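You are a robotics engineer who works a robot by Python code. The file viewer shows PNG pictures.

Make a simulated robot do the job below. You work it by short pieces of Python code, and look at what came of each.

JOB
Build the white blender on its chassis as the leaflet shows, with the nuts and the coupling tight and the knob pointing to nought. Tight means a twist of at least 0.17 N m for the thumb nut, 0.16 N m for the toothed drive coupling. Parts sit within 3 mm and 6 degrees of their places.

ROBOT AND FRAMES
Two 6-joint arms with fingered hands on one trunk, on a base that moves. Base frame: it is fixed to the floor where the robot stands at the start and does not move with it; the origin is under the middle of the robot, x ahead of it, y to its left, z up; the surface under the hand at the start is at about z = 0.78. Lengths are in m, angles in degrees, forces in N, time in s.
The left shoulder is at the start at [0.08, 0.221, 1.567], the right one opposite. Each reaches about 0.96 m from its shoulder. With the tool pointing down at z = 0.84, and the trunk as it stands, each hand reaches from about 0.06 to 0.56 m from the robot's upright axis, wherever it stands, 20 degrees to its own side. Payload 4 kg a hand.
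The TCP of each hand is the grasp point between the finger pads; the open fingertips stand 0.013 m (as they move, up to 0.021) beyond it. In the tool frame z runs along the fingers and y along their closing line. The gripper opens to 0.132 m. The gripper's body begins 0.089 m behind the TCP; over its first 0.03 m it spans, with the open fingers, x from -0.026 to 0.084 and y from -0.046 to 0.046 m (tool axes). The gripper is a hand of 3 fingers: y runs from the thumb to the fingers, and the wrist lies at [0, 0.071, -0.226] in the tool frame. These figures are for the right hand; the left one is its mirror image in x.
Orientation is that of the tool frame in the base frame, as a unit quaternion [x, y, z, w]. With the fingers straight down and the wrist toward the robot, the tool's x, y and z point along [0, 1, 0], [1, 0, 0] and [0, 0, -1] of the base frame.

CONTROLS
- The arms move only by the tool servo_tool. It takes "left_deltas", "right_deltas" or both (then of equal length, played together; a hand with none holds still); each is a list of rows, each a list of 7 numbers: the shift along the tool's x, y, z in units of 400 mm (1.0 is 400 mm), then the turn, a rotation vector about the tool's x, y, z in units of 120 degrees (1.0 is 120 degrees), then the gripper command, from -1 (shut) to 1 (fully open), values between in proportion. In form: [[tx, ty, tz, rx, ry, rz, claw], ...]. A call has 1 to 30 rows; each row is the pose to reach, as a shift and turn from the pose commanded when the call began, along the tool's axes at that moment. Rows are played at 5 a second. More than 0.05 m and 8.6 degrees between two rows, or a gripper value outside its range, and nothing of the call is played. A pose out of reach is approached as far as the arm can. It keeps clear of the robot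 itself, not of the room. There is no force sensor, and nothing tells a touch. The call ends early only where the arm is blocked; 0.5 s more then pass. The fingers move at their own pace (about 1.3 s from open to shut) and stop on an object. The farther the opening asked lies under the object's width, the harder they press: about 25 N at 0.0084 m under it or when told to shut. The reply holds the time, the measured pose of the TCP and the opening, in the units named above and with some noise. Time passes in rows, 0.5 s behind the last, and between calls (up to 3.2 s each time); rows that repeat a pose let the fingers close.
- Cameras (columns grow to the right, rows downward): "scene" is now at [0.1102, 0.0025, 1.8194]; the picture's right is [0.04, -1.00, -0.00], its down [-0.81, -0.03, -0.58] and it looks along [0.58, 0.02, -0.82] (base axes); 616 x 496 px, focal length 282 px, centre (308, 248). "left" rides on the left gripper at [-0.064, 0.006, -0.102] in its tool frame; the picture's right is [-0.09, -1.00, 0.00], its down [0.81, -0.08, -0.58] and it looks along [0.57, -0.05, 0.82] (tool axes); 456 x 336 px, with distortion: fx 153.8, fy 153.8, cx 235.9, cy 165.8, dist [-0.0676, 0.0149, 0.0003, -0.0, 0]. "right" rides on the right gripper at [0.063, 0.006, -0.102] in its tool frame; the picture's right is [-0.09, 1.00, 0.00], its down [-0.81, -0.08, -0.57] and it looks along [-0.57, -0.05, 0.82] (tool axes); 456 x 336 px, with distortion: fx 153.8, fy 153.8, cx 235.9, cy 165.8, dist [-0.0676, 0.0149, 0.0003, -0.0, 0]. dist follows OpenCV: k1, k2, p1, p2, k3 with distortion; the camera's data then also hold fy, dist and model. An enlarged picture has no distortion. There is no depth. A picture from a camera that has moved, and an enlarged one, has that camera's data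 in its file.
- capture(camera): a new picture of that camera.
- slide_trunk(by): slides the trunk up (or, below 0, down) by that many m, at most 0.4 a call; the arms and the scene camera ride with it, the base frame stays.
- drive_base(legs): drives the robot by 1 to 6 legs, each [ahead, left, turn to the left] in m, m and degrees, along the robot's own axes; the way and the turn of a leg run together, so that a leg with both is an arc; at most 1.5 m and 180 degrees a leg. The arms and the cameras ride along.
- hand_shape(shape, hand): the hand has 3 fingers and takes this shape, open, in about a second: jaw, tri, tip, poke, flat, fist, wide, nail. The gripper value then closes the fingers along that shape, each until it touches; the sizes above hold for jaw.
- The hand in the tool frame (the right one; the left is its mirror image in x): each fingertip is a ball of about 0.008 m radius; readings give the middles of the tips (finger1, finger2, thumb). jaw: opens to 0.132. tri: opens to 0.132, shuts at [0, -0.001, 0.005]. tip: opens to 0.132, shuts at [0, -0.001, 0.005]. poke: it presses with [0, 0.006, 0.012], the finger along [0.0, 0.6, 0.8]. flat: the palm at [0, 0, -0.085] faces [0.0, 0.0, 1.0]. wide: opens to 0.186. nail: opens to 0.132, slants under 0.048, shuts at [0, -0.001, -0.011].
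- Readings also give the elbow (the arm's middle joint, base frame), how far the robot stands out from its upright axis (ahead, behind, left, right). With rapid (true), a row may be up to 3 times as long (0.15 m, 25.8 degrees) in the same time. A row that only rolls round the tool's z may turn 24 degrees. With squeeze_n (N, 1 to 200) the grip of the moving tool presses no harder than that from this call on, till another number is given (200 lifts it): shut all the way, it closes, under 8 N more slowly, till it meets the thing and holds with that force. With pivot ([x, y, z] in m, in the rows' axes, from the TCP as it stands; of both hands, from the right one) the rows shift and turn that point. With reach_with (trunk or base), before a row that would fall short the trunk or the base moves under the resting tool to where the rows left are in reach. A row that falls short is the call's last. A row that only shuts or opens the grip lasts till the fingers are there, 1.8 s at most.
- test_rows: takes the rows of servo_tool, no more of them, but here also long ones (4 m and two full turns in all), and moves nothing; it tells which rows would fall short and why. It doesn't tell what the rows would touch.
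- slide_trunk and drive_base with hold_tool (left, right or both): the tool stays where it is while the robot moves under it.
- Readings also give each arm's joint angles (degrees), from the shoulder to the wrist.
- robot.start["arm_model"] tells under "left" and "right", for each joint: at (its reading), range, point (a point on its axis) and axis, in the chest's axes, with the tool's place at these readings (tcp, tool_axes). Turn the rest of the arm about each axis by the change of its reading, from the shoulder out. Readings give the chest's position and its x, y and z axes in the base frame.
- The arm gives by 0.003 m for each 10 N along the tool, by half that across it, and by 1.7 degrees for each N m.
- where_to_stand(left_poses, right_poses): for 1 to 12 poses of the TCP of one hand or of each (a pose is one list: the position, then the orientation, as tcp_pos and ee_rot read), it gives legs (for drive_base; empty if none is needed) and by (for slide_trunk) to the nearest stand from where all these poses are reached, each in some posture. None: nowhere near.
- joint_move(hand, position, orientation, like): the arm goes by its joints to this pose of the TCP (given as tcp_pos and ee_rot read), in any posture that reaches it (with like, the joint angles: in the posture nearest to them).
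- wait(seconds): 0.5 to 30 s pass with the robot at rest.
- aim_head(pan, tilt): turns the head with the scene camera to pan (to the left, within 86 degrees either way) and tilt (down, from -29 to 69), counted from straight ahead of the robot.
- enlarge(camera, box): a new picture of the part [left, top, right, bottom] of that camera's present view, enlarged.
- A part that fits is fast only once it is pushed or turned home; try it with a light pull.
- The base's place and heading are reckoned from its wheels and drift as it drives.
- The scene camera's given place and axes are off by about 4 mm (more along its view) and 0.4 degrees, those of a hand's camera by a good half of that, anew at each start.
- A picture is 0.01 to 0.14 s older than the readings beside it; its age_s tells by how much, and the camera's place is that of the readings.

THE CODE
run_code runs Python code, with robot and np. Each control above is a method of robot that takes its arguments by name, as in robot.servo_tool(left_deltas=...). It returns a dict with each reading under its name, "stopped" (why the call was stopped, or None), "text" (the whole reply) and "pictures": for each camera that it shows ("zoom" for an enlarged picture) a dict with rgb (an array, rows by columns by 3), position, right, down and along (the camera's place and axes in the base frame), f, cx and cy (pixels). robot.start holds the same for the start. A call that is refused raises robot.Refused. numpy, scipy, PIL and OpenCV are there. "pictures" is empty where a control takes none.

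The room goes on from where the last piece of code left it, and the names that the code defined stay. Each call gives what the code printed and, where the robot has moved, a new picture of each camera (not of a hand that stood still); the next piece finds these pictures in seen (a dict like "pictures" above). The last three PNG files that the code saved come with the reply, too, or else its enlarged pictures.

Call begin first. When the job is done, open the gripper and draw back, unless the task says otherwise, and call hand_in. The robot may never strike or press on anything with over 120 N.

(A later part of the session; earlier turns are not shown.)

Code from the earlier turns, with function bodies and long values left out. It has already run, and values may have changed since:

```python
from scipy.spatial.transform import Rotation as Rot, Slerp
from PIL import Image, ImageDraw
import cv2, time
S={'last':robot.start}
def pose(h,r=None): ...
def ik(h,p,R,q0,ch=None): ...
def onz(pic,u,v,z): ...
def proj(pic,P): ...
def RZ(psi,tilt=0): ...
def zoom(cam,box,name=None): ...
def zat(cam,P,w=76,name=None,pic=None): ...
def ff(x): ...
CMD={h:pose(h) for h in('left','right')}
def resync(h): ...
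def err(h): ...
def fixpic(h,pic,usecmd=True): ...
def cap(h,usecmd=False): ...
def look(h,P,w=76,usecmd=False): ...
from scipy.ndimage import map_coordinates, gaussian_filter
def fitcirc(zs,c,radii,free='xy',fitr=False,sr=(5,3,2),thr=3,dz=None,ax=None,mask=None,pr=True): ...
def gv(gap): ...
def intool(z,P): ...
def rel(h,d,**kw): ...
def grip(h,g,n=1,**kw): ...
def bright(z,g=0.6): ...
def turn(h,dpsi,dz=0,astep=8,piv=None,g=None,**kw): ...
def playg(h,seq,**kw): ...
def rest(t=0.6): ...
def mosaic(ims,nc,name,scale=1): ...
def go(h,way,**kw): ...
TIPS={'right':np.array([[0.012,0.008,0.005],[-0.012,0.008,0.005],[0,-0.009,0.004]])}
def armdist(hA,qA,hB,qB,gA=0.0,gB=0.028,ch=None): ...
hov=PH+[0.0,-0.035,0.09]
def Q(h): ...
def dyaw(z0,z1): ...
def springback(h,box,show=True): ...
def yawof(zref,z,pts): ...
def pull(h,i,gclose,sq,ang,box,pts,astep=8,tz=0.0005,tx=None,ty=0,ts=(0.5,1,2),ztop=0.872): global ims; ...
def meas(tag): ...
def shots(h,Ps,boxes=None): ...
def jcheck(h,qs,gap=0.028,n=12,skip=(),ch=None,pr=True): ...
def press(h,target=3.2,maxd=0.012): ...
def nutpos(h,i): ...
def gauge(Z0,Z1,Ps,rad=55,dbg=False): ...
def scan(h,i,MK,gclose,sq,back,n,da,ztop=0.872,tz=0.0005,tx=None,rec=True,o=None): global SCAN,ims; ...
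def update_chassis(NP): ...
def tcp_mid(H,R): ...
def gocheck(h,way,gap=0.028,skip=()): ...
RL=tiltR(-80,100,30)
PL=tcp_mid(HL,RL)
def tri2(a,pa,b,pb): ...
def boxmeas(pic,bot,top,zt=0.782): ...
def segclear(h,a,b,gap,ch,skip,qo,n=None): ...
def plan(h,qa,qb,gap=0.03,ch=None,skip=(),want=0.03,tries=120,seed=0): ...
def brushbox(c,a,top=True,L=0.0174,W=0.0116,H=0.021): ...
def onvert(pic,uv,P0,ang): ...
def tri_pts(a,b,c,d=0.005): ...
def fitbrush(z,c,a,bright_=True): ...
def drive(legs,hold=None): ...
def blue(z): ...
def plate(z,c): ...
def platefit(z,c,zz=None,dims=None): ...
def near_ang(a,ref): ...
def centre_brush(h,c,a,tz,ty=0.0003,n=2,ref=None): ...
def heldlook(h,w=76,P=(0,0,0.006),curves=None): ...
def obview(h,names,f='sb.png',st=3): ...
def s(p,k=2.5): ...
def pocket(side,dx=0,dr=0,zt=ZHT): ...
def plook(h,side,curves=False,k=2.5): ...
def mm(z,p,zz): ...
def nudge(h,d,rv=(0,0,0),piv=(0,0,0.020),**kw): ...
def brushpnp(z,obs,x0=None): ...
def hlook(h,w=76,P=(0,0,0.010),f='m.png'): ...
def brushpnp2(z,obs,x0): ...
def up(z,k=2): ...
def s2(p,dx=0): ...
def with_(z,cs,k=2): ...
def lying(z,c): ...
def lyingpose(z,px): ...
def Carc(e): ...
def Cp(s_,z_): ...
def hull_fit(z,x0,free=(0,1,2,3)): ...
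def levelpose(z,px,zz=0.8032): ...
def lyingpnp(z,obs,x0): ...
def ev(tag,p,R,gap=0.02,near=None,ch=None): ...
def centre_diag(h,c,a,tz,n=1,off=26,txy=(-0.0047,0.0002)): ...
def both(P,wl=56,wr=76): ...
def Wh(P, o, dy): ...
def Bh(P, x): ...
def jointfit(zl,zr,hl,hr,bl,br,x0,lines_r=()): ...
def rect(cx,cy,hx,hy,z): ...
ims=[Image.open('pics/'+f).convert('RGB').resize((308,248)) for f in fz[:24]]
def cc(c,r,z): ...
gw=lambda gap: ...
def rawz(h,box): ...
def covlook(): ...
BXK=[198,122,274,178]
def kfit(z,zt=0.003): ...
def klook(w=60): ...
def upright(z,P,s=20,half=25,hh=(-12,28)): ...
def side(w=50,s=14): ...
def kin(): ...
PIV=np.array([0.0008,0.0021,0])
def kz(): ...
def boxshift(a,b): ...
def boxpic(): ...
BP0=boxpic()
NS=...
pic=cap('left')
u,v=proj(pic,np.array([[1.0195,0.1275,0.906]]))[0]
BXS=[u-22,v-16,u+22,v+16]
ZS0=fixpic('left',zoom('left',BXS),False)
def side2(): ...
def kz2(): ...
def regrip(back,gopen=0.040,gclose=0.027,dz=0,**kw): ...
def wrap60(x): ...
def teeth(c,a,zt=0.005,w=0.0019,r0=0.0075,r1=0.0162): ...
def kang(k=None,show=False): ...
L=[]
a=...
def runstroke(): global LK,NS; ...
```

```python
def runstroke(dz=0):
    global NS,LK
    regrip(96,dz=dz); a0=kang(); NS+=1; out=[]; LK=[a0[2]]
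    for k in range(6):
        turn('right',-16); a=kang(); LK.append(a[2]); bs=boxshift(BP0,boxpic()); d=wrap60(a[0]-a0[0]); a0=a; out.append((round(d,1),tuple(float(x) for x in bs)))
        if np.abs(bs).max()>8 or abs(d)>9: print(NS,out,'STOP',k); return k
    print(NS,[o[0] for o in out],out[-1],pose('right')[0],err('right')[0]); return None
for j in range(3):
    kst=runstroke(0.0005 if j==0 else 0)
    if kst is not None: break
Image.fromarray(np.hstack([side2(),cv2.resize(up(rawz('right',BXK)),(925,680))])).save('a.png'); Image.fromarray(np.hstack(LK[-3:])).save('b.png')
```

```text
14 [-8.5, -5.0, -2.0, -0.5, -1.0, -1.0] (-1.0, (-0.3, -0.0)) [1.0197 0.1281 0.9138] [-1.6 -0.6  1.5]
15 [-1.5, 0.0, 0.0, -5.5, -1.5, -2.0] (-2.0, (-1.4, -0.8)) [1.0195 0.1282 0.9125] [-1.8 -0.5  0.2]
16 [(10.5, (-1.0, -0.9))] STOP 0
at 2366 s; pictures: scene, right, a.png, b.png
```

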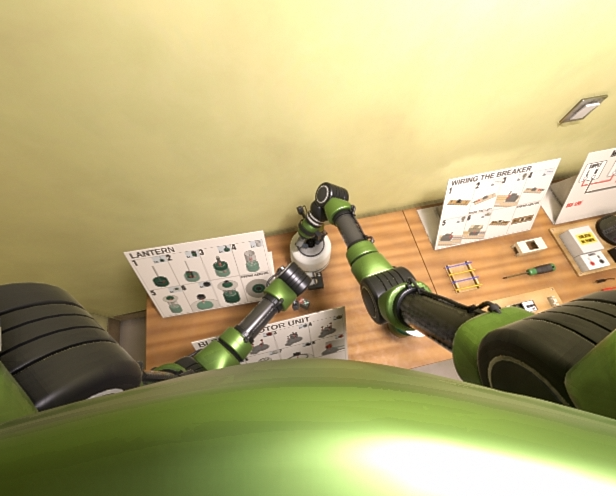

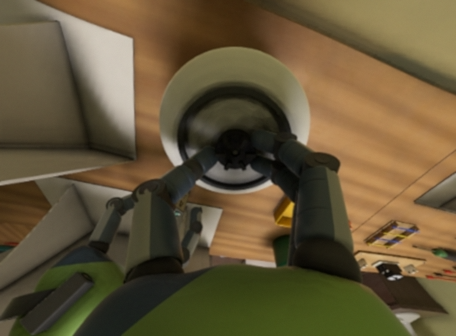

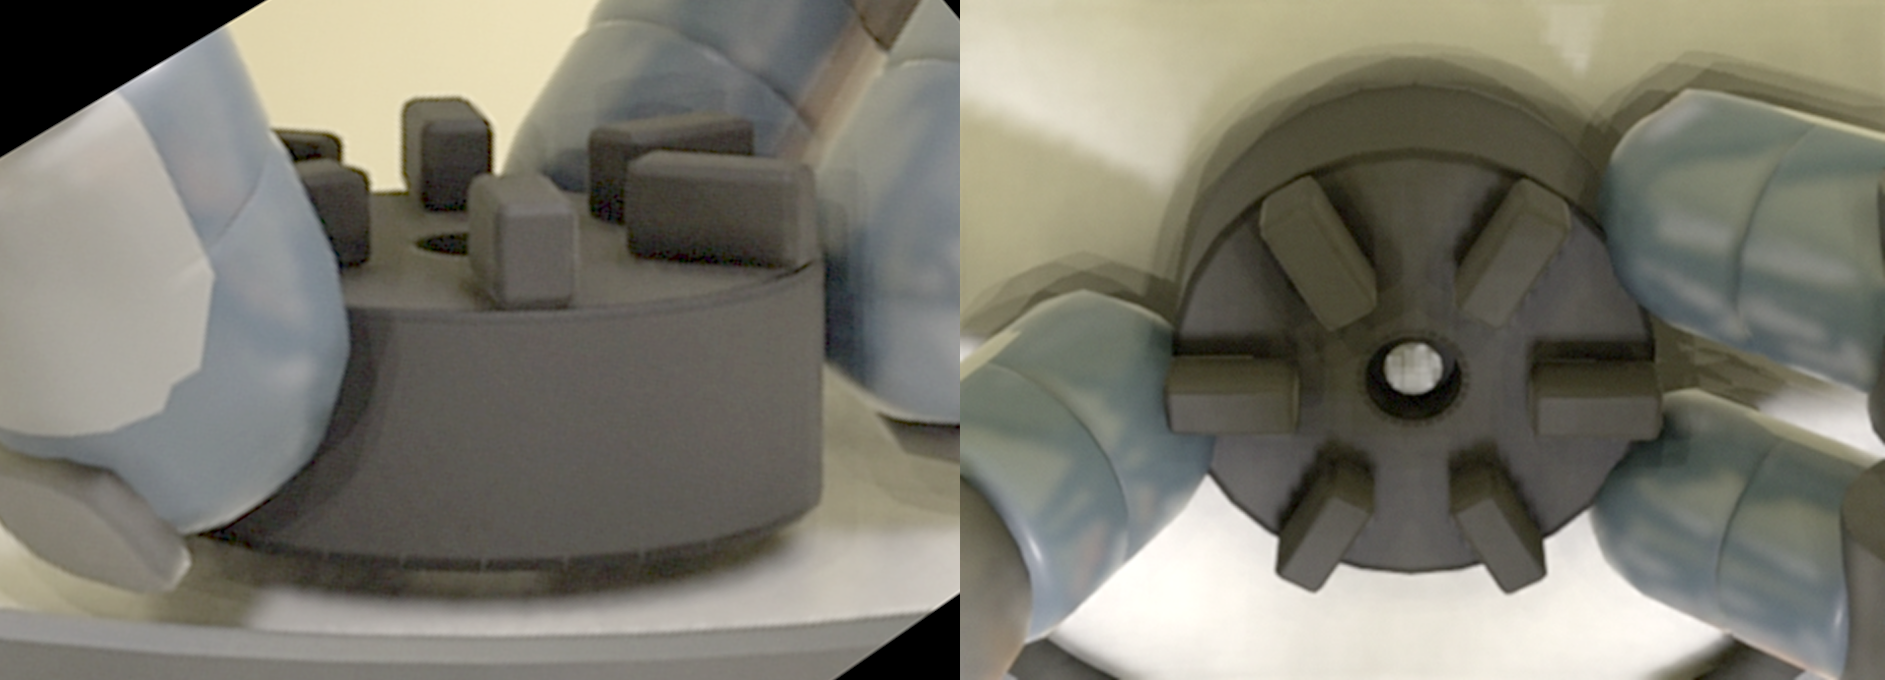

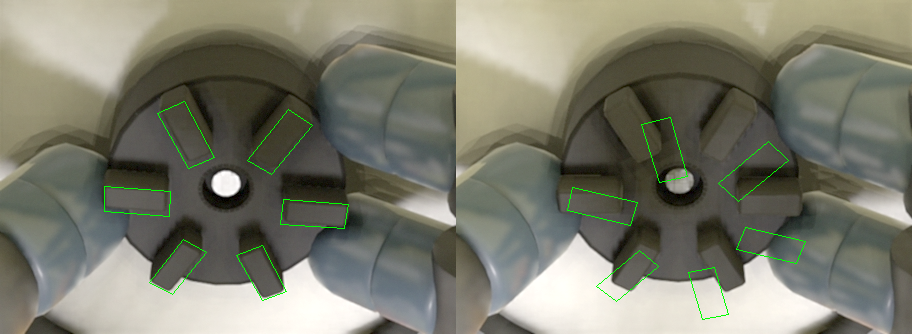

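```python
from scipy.ndimage import gaussian_filter1d
def kcen(k):
    g=cv2.GaussianBlur(np.log(k['rgb'].astype('float32').mean(2)+4),(0,0),1.5); best=(-9,)
    a=np.radians(np.arange(-60,241,10)+90); U=np.c_[np.cos(a),np.sin(a),0*a]
    a=np.radians(np.arange(70,291,10)); U=np.c_[np.cos(a),np.sin(a),0*a]
    for x in np.arange(-0.003,0.0051,0.00025):
        for y in np.arange(0.0,0.0041,0.00025):
            c=np.array([x,y,0.0]); uv=proj(k,np.vstack([c+U*0.0028,c+U*0.0040])); s=map_coordinates(g,[uv[:,1],uv[:,0]],order=1); n=len(U); v=np.minimum(s[n:]-s[:n],0.6).mean()
            if v>best[0]: best=(v,c)
    return best[1]
def kang(k=None,show=False):
    k=k or rawz('right',BXK); c=kcen(k); g=np.log(cv2.GaussianBlur(k['rgb'].astype('float32').mean(2),(0,0),1.0)+4); gy,gx=np.gradient(g); sc=[]; A=np.arange(0,60,0.5)
    for a in A:
        s=0
        for T in teeth(c,a):
            uv=proj(k,np.array(T))
            for i in (0,2,3):
                t=np.linspace(0.1,0.9,12 if i!=3 else 5)[:,None]; P=uv[i]*(1-t)+uv[i+1]*t; d=uv[i+1]-uv[i]; n=np.array([-d[1],d[0]])/np.linalg.norm(d)
                s+=np.sqrt(np.abs((map_coordinates(gx,[P[:,1],P[:,0]],order=1)*n[0]+map_coordinates(gy,[P[:,1],P[:,0]],order=1)*n[1]).sum()))
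        sc.append(s)
    sc=gaussian_filter1d(np.array(sc),4,mode='wrap'); a=A[sc.argmax()]
    return float(a),(c[:2]*1000).round(1),with_(k,teeth(c,a),1)
a0=kang(); print(a0[:2]); LK=[a0[2]]
for k in range(5):
    turn('right',-16,-0.00015); a=kang(); LK.append(a[2]); bs=boxshift(BP0,boxpic()); d=wrap60(a[0]-a0[0]); a0=a; print(d,a[1],bs,err('right'))
    if np.abs(bs).max()>8 or abs(d)>9: break
Image.fromarray(np.hstack(LK[-4:])).save('b.png'); Image.fromarray(side2()).save('a.png')
```

```text
(36.5, array([2.8, 1. ]))
-1.5 [2.8 1.2] [-0.4 -0.1] (array([-2.2, -0.8,  1. ]), array([-0.09, -0.05,  0.26]))
-1.0 [2.3 1. ] [-1.3 -0.5] (array([-2.6, -1.1,  1.4]), array([-0.08, -0.04,  0.25]))
0.0 [2. 1.] [-1.1 -0.3] (array([-2.5, -1.8,  1.2]), array([-0.08, -0.04,  0.29]))
2.5 [1.3 1.2] [-1.3 -0.5] (array([-0.1,  0.2,  1. ]), array([ 0.04, -0.06,  0.17]))
0.5 [1.3 1.2] [-1.3 -0.7] (array([-0.3,  0.4,  0.9]), array([ 0.27,  0.19, -0.08]))
at 2371 s; pictures: scene, right, b.png, a.png
```

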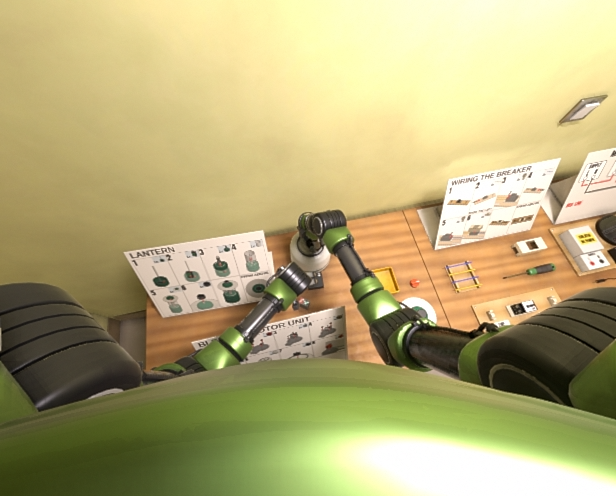

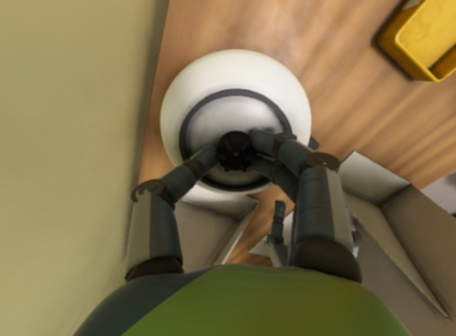

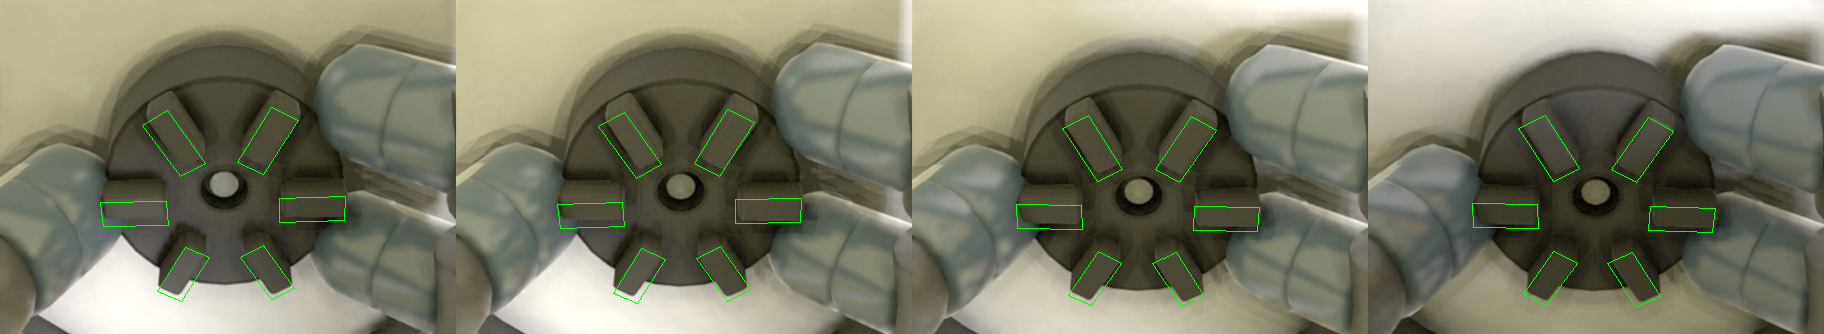

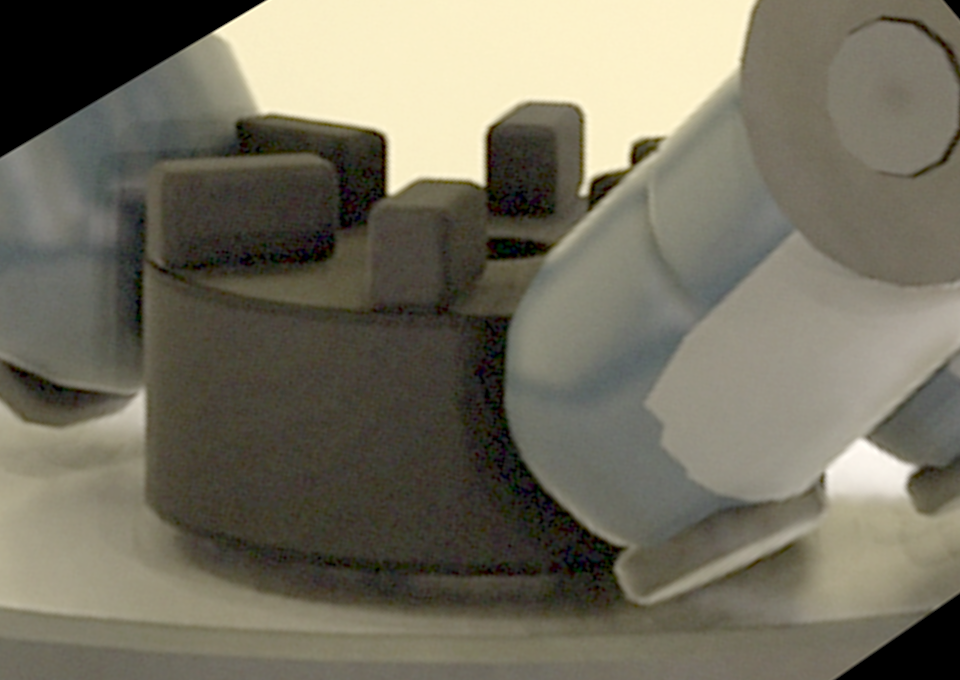

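```python
for j in range(3):
    kst=runstroke(-0.0004 if j==0 else 0)
    if kst is not None: break
Image.fromarray(np.hstack([side2(),cv2.resize(up(rawz('right',BXK)),(925,680))])).save('a.png'); Image.fromarray(np.hstack(LK[-4:])).save('b.png')
```

```text
17 [(-6.0, (-1.1, -0.4)), (-0.5, (-1.2, -0.4)), (-11.5, (-1.5, -1.1))] STOP 2
at 2380 s; pictures: scene, right, a.png, b.png
```

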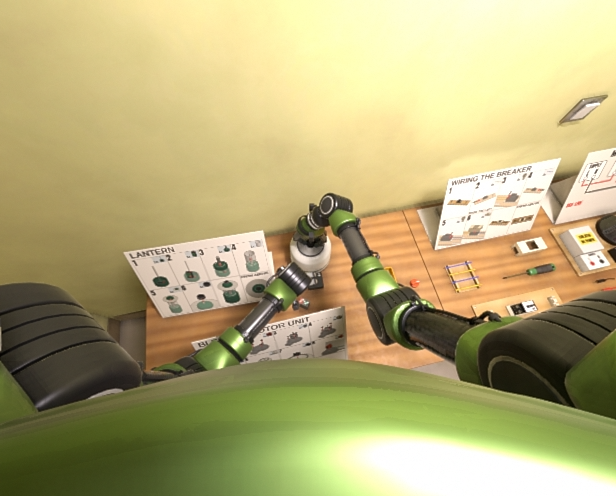

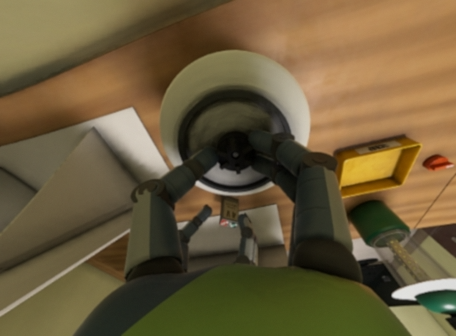

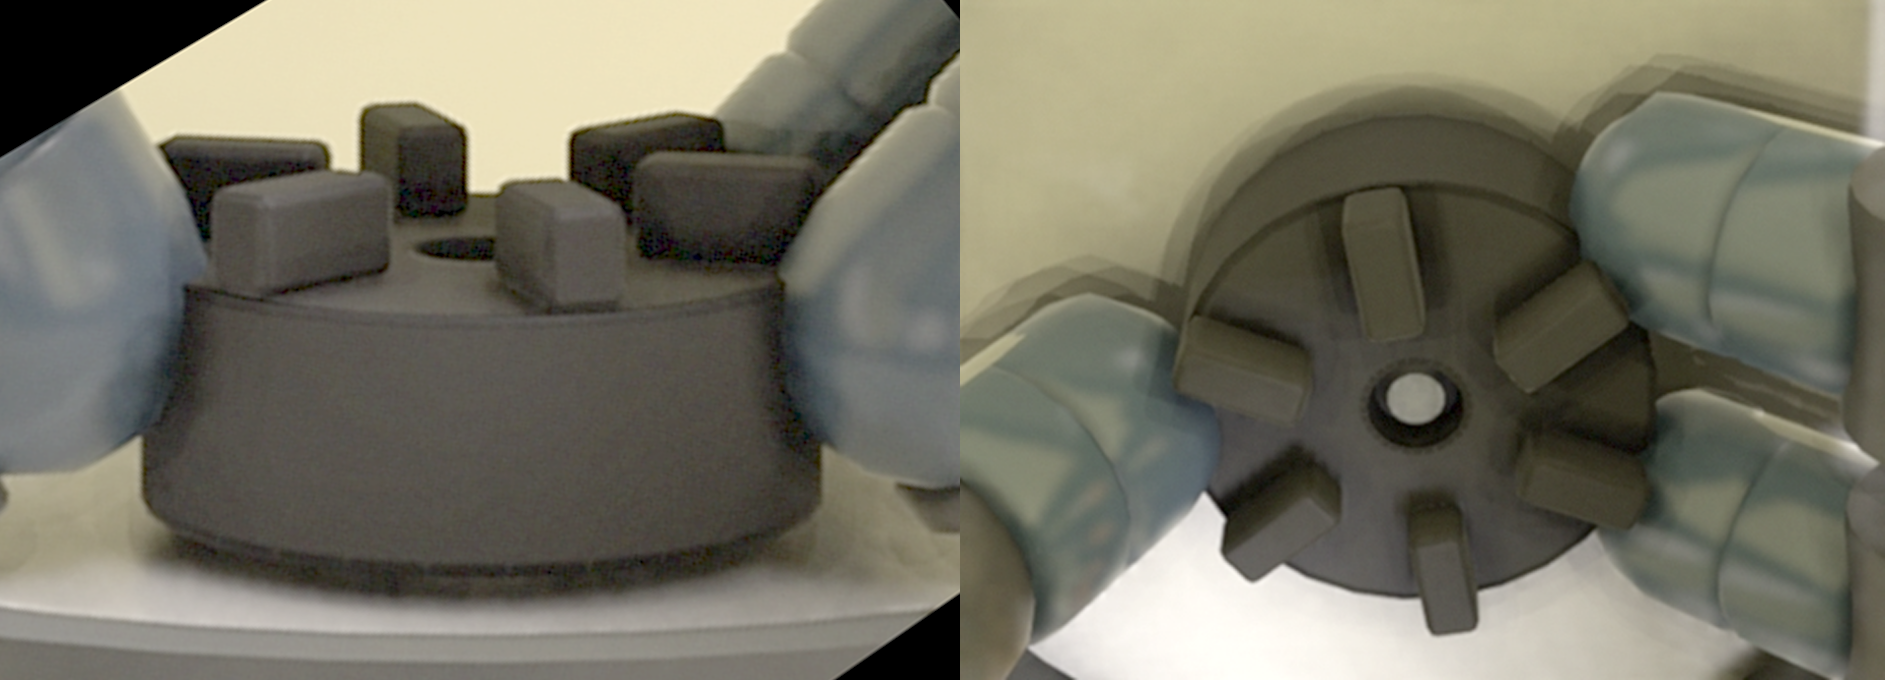

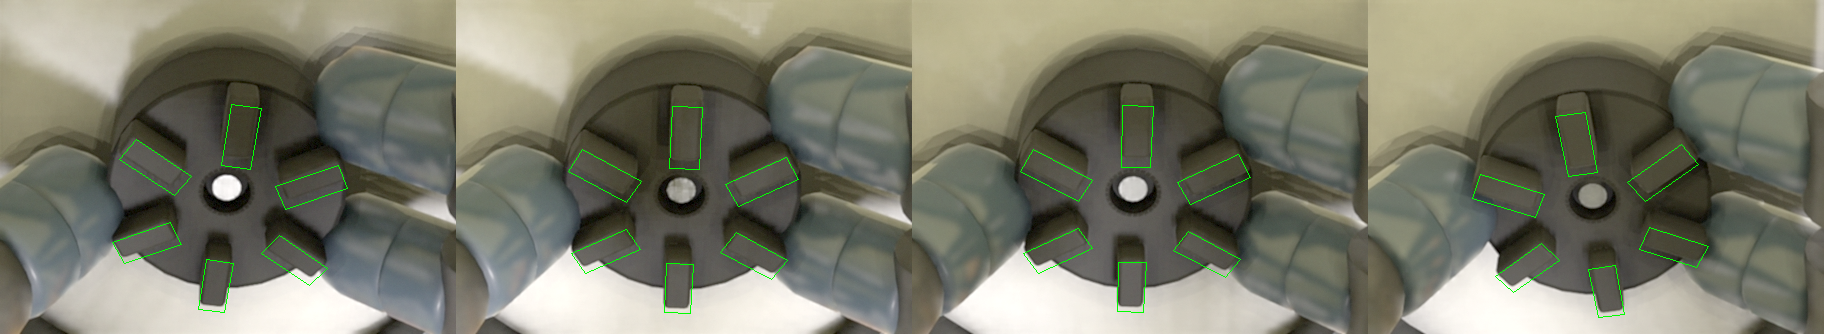

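```python
a0=kang(); LK=[a0[2]]
for k in range(4):
    turn('right',-6); a=kang(); LK.append(a[2]); bs=boxshift(BP0,boxpic()); d=wrap60(a[0]-a0[0]); a0=a; print(d,a[1],bs,err('right'),S['last']['right_fingertips'])
    if np.abs(bs).max()>6: break
Image.fromarray(np.hstack(LK[-4:])).save('b.png'); Image.fromarray(side2()).save('a.png')
print(RL.as_quat(),PL,hov if 'hov' in globals() else None)
```

```text
-7.0 [0.8 0.8] [-0.4 -0. ] (array([-0.5, -0.5,  0.8]), array([ 0.04, -0.04,  0.29])) [[0.0116, 0.021, 0.0051], [-0.0114, 0.0214, 0.005], [0.0003, -0.0226, 0.0048]]
-6.5 [0.3 0.8] [-1.4 -0.4] (array([-0.9, -0.9,  1.7]), array([ 0.04, -0.05,  0.32])) [[0.0116, 0.021, 0.0051], [-0.0114, 0.0214, 0.005], [-0.0002, -0.0242, 0.0038]]
-5.5 [-0.7  0.8] [-0.5 -0.2] (array([ 0.3, -2.1,  1.5]), array([-0.16,  0.21,  0.09])) [[0.0116, 0.021, 0.0051], [-0.012, 0.0216, 0.005], [0.0008, -0.023, 0.004]]
-5.5 [-0.2  1. ] [-0.2  0.3] (array([ 0. , -1.2, -0.2]), array([-0.01,  0.3 ,  0.51])) [[0.0116, 0.021, 0.0051], [-0.012, 0.0216, 0.005], [0.0008, -0.023, 0.004]]
[0.9623 0.0842 0.0226 0.2578] [0.895  0.1348 0.8199] [0.8871 0.0614 0.9193]
at 2383 s; pictures: scene, right, b.png, a.png
```

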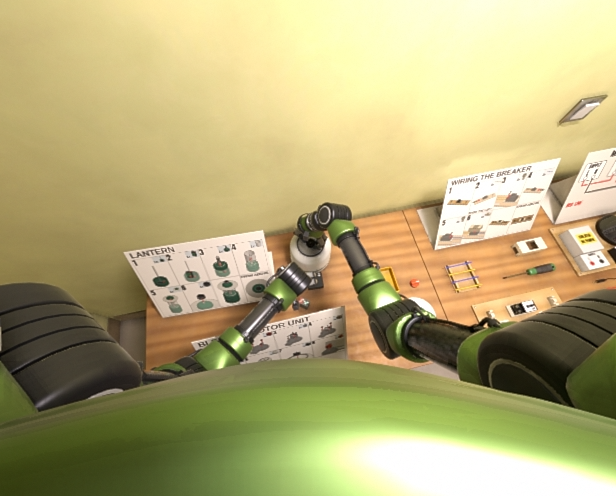

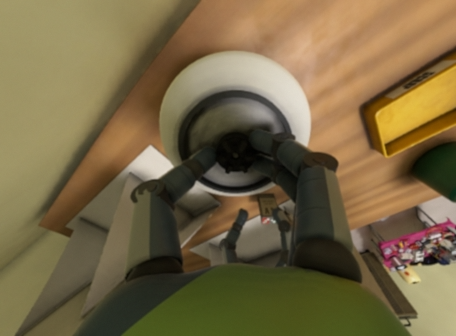

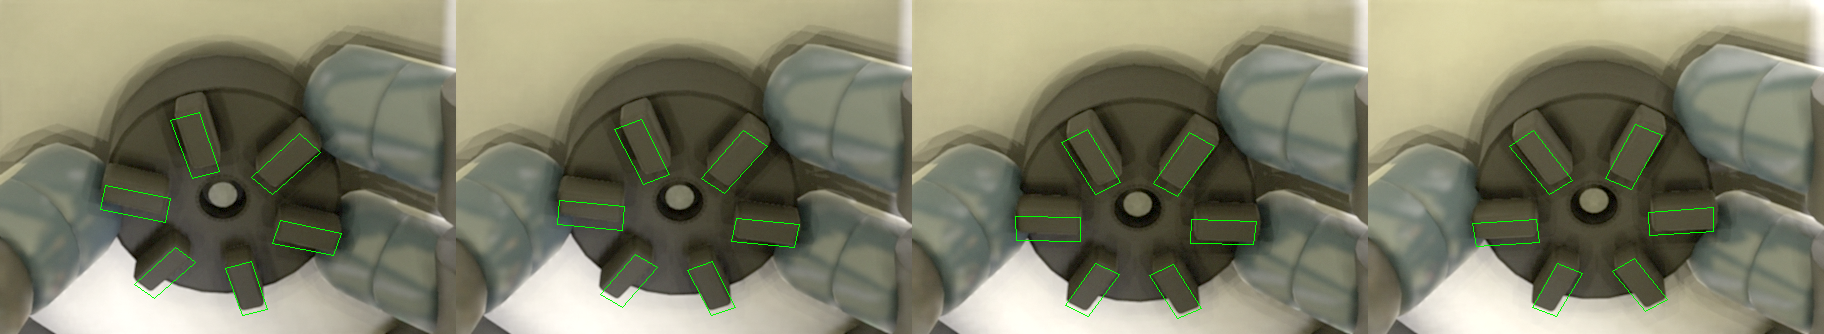

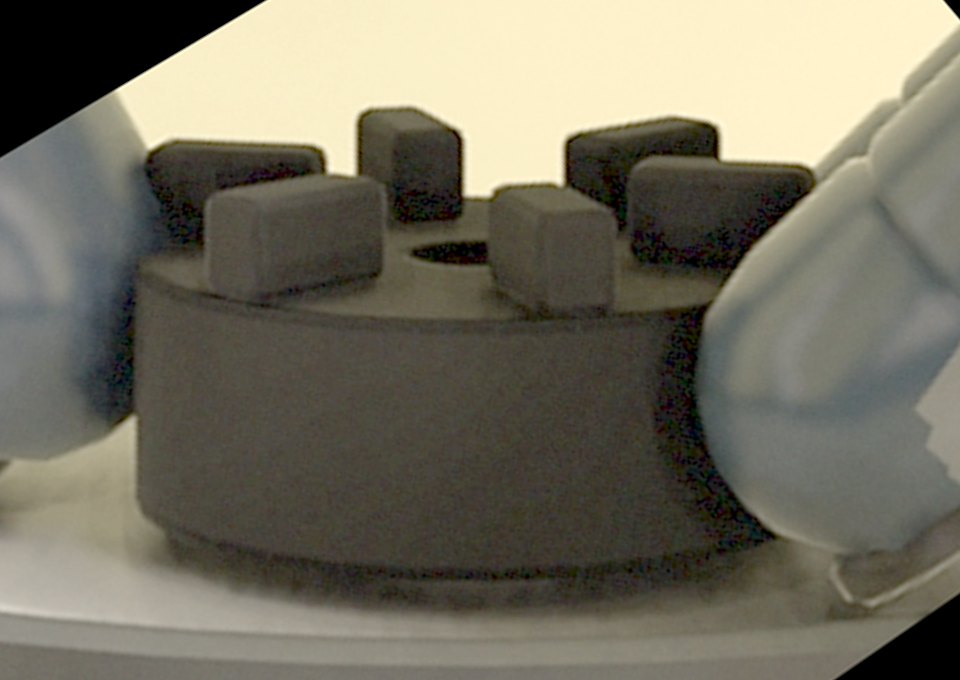

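```python
grip('right',gv(0.042),3)
turn('right',22); rest(0.5)
SIDE0=side2()
print(Q('right'),np.degrees(np.arctan2(*CMD['right'][1].as_matrix()[1::-1,1])))
T=PL+RL.apply(TIPS['left']); print(T)
resync('left')
way=[(PL+[0,0.004,0.03],RL),(PL+[0,0,0.008],RL)]
gocheck('left',way,0.02,skip=('swbox','chassis'))
grip('left',-1,3,squeeze_n=25)
go('left',way,step=0.012,skip=('swbox','chassis'))
p,R=pose('left'); print(p+R.apply(np.array(S['last']['left_fingertips'])))
zat('scene',[0.92,0.13,0.82],w=103); zat('left',[0.9,0.125,0.81],w=130)
```

```text
gap 0.0416 [[0.0118, 0.0288, 0.0046], [-0.0126, 0.0283, 0.005], [0.001, -0.0298, 0.0046]] 
[-18.6  12.9   0.   69.2  39.6 -72.   99.3] -90.07259826934252
[[0.8833 0.1291 0.8181]
 [0.907  0.1334 0.8176]
 [0.8945 0.1348 0.819 ]]
room (0.015, 'cover', 'hand7') other arm (np.float64(0.033), 'hand19', 'hand15') [-29.  -0.   0.  71.  -8. -78. -48.]
gap 0.0003 [[-0.0115, 0.0017, 0.004], [0.012, 0.0029, 0.0028], [-0.0006, -0.0003, 0.001]] 
check ((0.018, 'cover', 'hand7'), 0.0, 6, array([-29.,  -1.,   0.,  73.,  -8., -78., -48.]))
err [ 0.   0.8 -0.1] [-0.12 -0.21 -0.09] gap 0.0003
[[0.8835 0.1309 0.8252]
 [0.9075 0.1338 0.8269]
 [0.8945 0.1353 0.8268]]
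at 2391 s; pictures: scene, right, left, 4125_zoom.png, 4131_zoom.png, 4133_zoom.png
```

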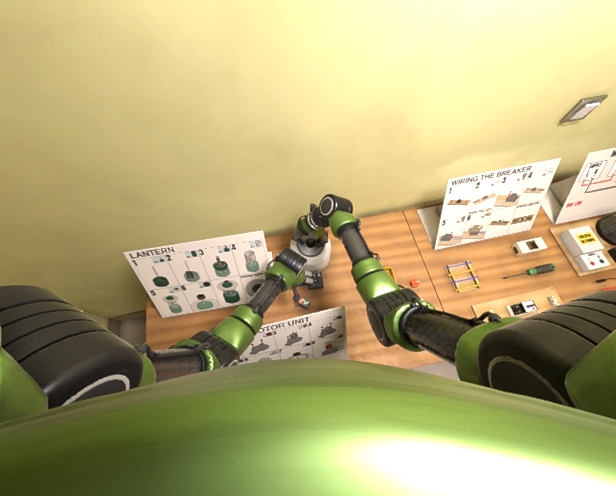

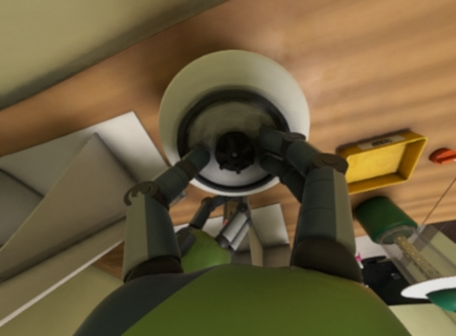

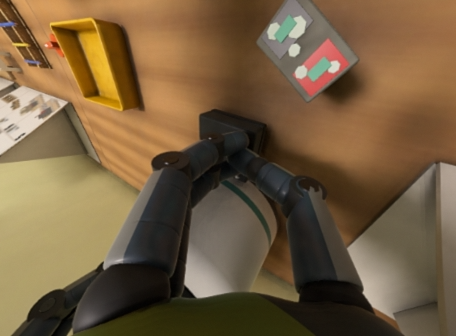

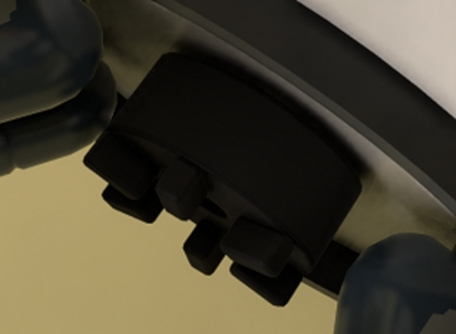

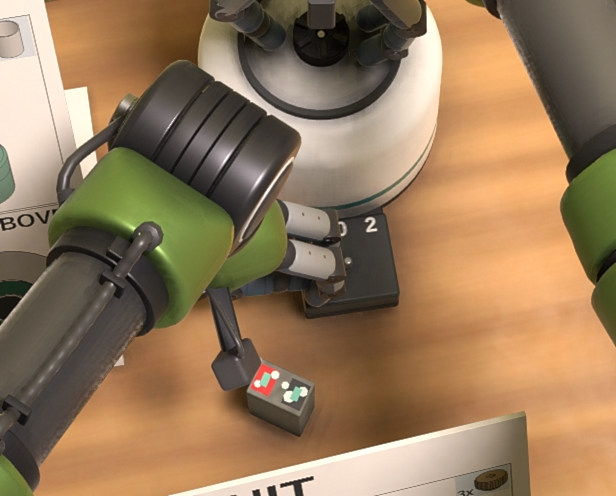

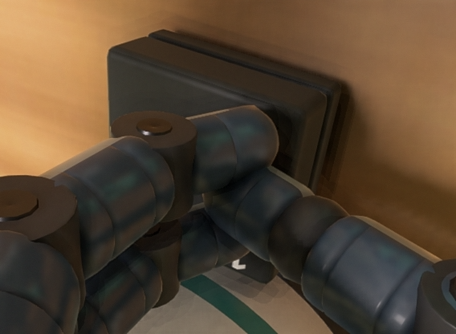

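```python
rel('left',[0,0,-0.005],step=0.002,free=False)
press('left',target=3.5,maxd=0.011)
pic=cap('right'); im=up(pic,3)
MKs=[(1.034,0.284,0.783),(0.848,0.249,0.783),(0.82,0.15,0.845),(0.962,-0.18,0.807),(0.869,-0.197,0.807),(0.904,-0.266,0.80),(0.94,-0.06,0.807),(0.85,-0.075,0.807)]
for P in MKs:
    u,v=proj(pic,np.array([P]))[0]; cv2.circle(im,(int(u*3),int(v*3)),8,(255,0,0),1)
Image.fromarray(im).save('a.png')
```

```text
err [ 0.6 -0.6  0.4] [-0.06 -0.1  -0.04] gap 0.0003
[0.895  0.1352 0.8213] [-0.3  0.4  0.7] [[-0.0123, 0.0038, 0.005], [0.0111, 0.0065, 0.0055], [0.0012, -0.0006, 0.003]]
[0.895  0.1352 0.8198] [0.1 1.7 1.8] [[-0.0122, 0.0028, 0.0054], [0.0115, 0.0055, 0.0047], [-0.0003, -0.0009, 0.002]]
[0.895  0.1352 0.8183] [0.1 1.8 3.2] [[-0.0122, 0.0028, 0.0054], [0.0115, 0.0055, 0.0047], [-0.0003, -0.0009, 0.002]]
[0.895  0.1352 0.8168] [-0.1  0.7  3.7] [[-0.0117, 0.0045, 0.0047], [0.0125, 0.0061, 0.0048], [-0.0003, 0.0, 0.0021]]
[[0.8844 0.1277 0.8187]
 [0.9085 0.1304 0.8195]
 [0.8948 0.1348 0.8187]]
at 2400 s; pictures: scene, left, a.png
```

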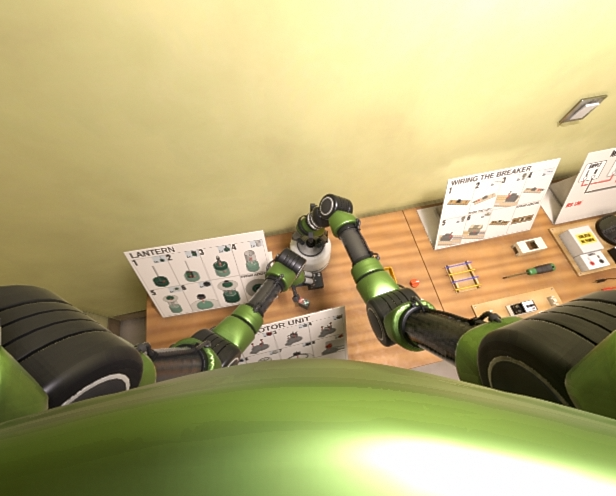

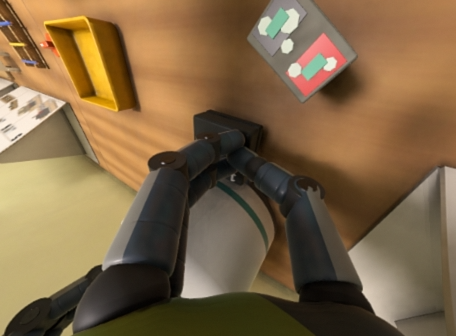

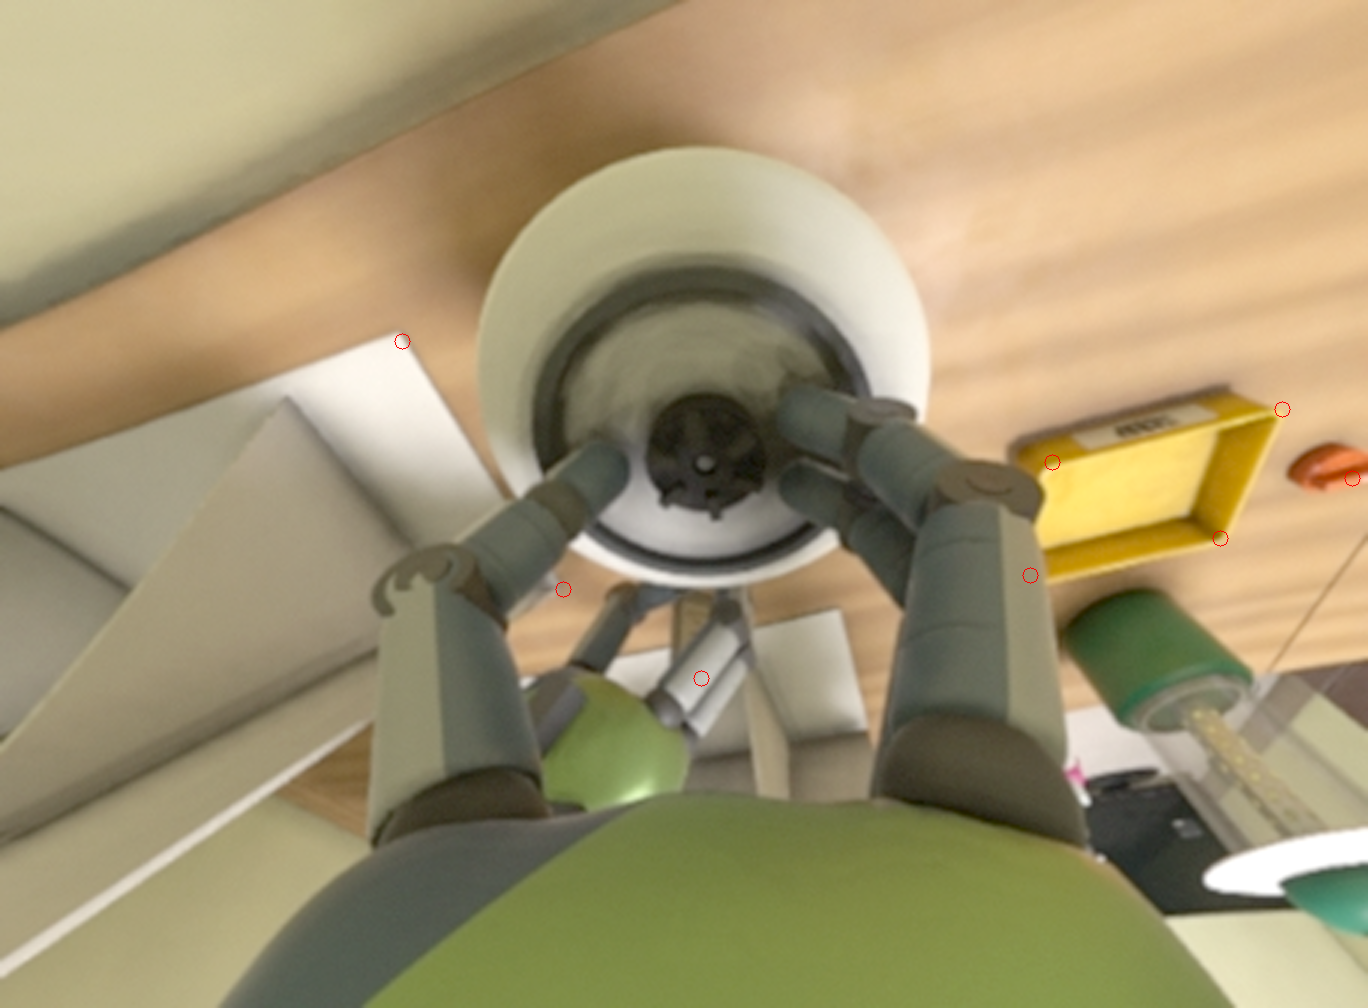

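```python
pic=cap('right')
MK=[np.array(P) for P in [(1.034,0.284,0.783),(0.962,-0.178,0.807),(0.869,-0.197,0.807)]]+[onz(pic,290/3,398/3,0.783),onz(pic,840/3,610/3,0.783),onz(pic,1228/3,388/3,0.783)]
print(MK)
def cen_tool():
    zr=look('right',[1.0195,0.1275,0.9],w=170); cr,_=fitcirc([bright(zr)],[1.0185,0.127,0.902],[0.0502],sr=(8,5,3),free='xyz',pr=False)
    t=intool(zr,cr+[0,-0.0004,0]); kc=kcen(rawz('right',BXK)); print('ring',(t*1000).round(1),'hole',(kc*1000).round(1),'TCP',pose('right')[0]); return t,kc
t,kc=cen_tool()
for psi in (-80,-100,-120):
    q,e=ik('right',CMD['right'][0],RZ(psi),Q('right')); print(psi,armdist('right',q,'left',Q('left'),0.042,0.0))
```

```text
[array([1.034, 0.284, 0.783]), array([ 0.962, -0.178,  0.807]), array([ 0.869, -0.197,  0.807]), array([1.012 , 0.3644, 0.783 ]), array([0.8036, 0.0447, 0.783 ]), array([ 0.9652, -0.1714,  0.783 ])]
ring [-1.   0.5 10.5] hole [1.  0.8 0. ] TCP [1.0183 0.128  0.9125]
-80 (np.float64(0.041), 'hand15', 'hand19')
-100 (np.float64(0.041), 'hand15', 'hand19')
-120 (np.float64(0.041), 'hand15', 'hand19')
at 2400 s; pictures: 4149_zoom.png, 4150_zoom.png
```

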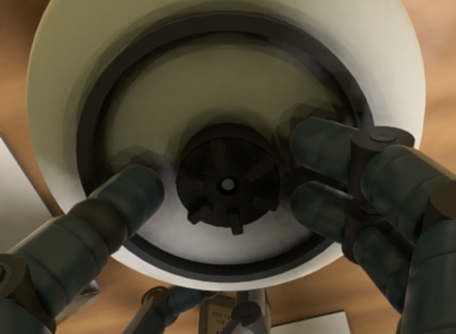

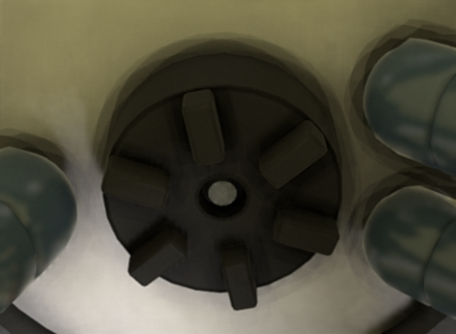

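```python
PIV=np.array([0.0,0.0017,0])
rel('right',CMD['right'][1].apply([-0.0007,-0.0009,0.0006]),step=0.002,free=False); t,kc=cen_tool()
def psi_now(): M=CMD['right'][1].as_matrix(); return np.degrees(np.arctan2(M[1,1],M[0,1]))
def cscan(gclose,sq,n,da):
    global ims,SCAN
    h='right'; MK2=MK+[np.array([1.0185,0.127,0.909])]
    a_open=kang(); ps0=psi_now(); print('start psi',ps0,'world angle',(ps0-a_open[0])%60)
    p0,R0=CMD[h]; playg(h,[(p0,R0,gv(gclose))]*5,squeeze_n=sq); A=[]; ims=[kang()[2]]; print('other',err('left')[0],S['last']['right_fingertips'])
    for k in range(n):
        r=turn(h,da); a=kang(); ims.append(a[2]); A.append(shots(h,MK2)+(r[h+'_fingertips'],(psi_now()-a[0])%60,a[1]))
    print('other',err('left')[0]); p1,R1=CMD[h]; playg(h,[(p1,R1,gv(0.042))]*3); turn(h,-n*da); rest(0.5); a=kang(); print('after: world angle',(psi_now()-a[0])%60); out=[]; SCAN=[]
    for k in range(n):
        turn(h,da); Zr,_=shots(h,MK2,A[k][1]); x,sd=gauge(Zr,A[k][0],MK2); out.append(x[2]/1.7); SCAN.append((Zr,A[k][0]))
        print(k,'T %.3f +- %.3f'%(x[2]/1.7,sd),'tilt',x[:2].round(2),'defl tool',CMD[h][1].inv().apply(x[3:]).round(1),[t[1] for t in A[k][2]],'ang %.1f'%A[k][3],A[k][4])
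    turn(h,-n*da); rest(0.5)
    mosaic(ims,4,'m.png',1.0); return out
LB0=zoom('left',[190,100,280,166])
cscan(0.0235,14,6,-4)
LB1=zoom('left',[190,100,280,166]); Image.fromarray(np.hstack([up(LB0),up(LB1)])).save('a.png')
```

```text
err [-0.5 -2.1  2.6] [-0.19  0.07  0.07] gap 0.0416
ring [-0.5  0.7 10. ] hole [1. 1. 0.] TCP [1.0184 0.1276 0.9131]
start psi -90.07259826934252 world angle 35.92740173065749
other [-0.1  0.7  3.7] [[0.0126, 0.022, 0.005], [-0.0115, 0.0202, 0.0048], [0.0001, -0.0225, 0.0038]]
other [-0.1  0.7  3.7]
after: world angle 20.42740173065748
0 T 0.163 +- 0.012 tilt [ 0.13 -0.04] defl tool [ 0.  -0.4  0. ] [0.0209, 0.0202, -0.0225] ang 36.4 [1. 1.]
1 T 0.094 +- 0.011 tilt [0.08 0.03] defl tool [-0.1  0.1  0.6] [0.0209, 0.0185, -0.0218] ang 32.9 [1.  0.8]
2 T 0.073 +- 0.011 tilt [0.02 0.07] defl tool [-0.4  0.2  0.7] [0.0209, 0.0185, -0.0207] ang 29.9 [1.  1.2]
3 T 0.159 +- 0.012 tilt [0. 0.] defl tool [-0.1  0.5  0.4] [0.0209, 0.0203, -0.0207] ang 27.9 [1.3 1. ]
4 T 0.352 +- 0.033 tilt [0.04 0.22] defl tool [0.6 0.5 0.4] [0.0209, 0.0203, -0.0207] ang 23.9 [1.3 1. ]
5 T 0.455 +- 0.045 tilt [0.1  0.09] defl tool [-0.5 -0.1  1.9] [0.0209, 0.0203, -0.0207] ang 21.4 [1.5 1. ]
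at 2417 s; pictures: scene, m.png, a.png
```

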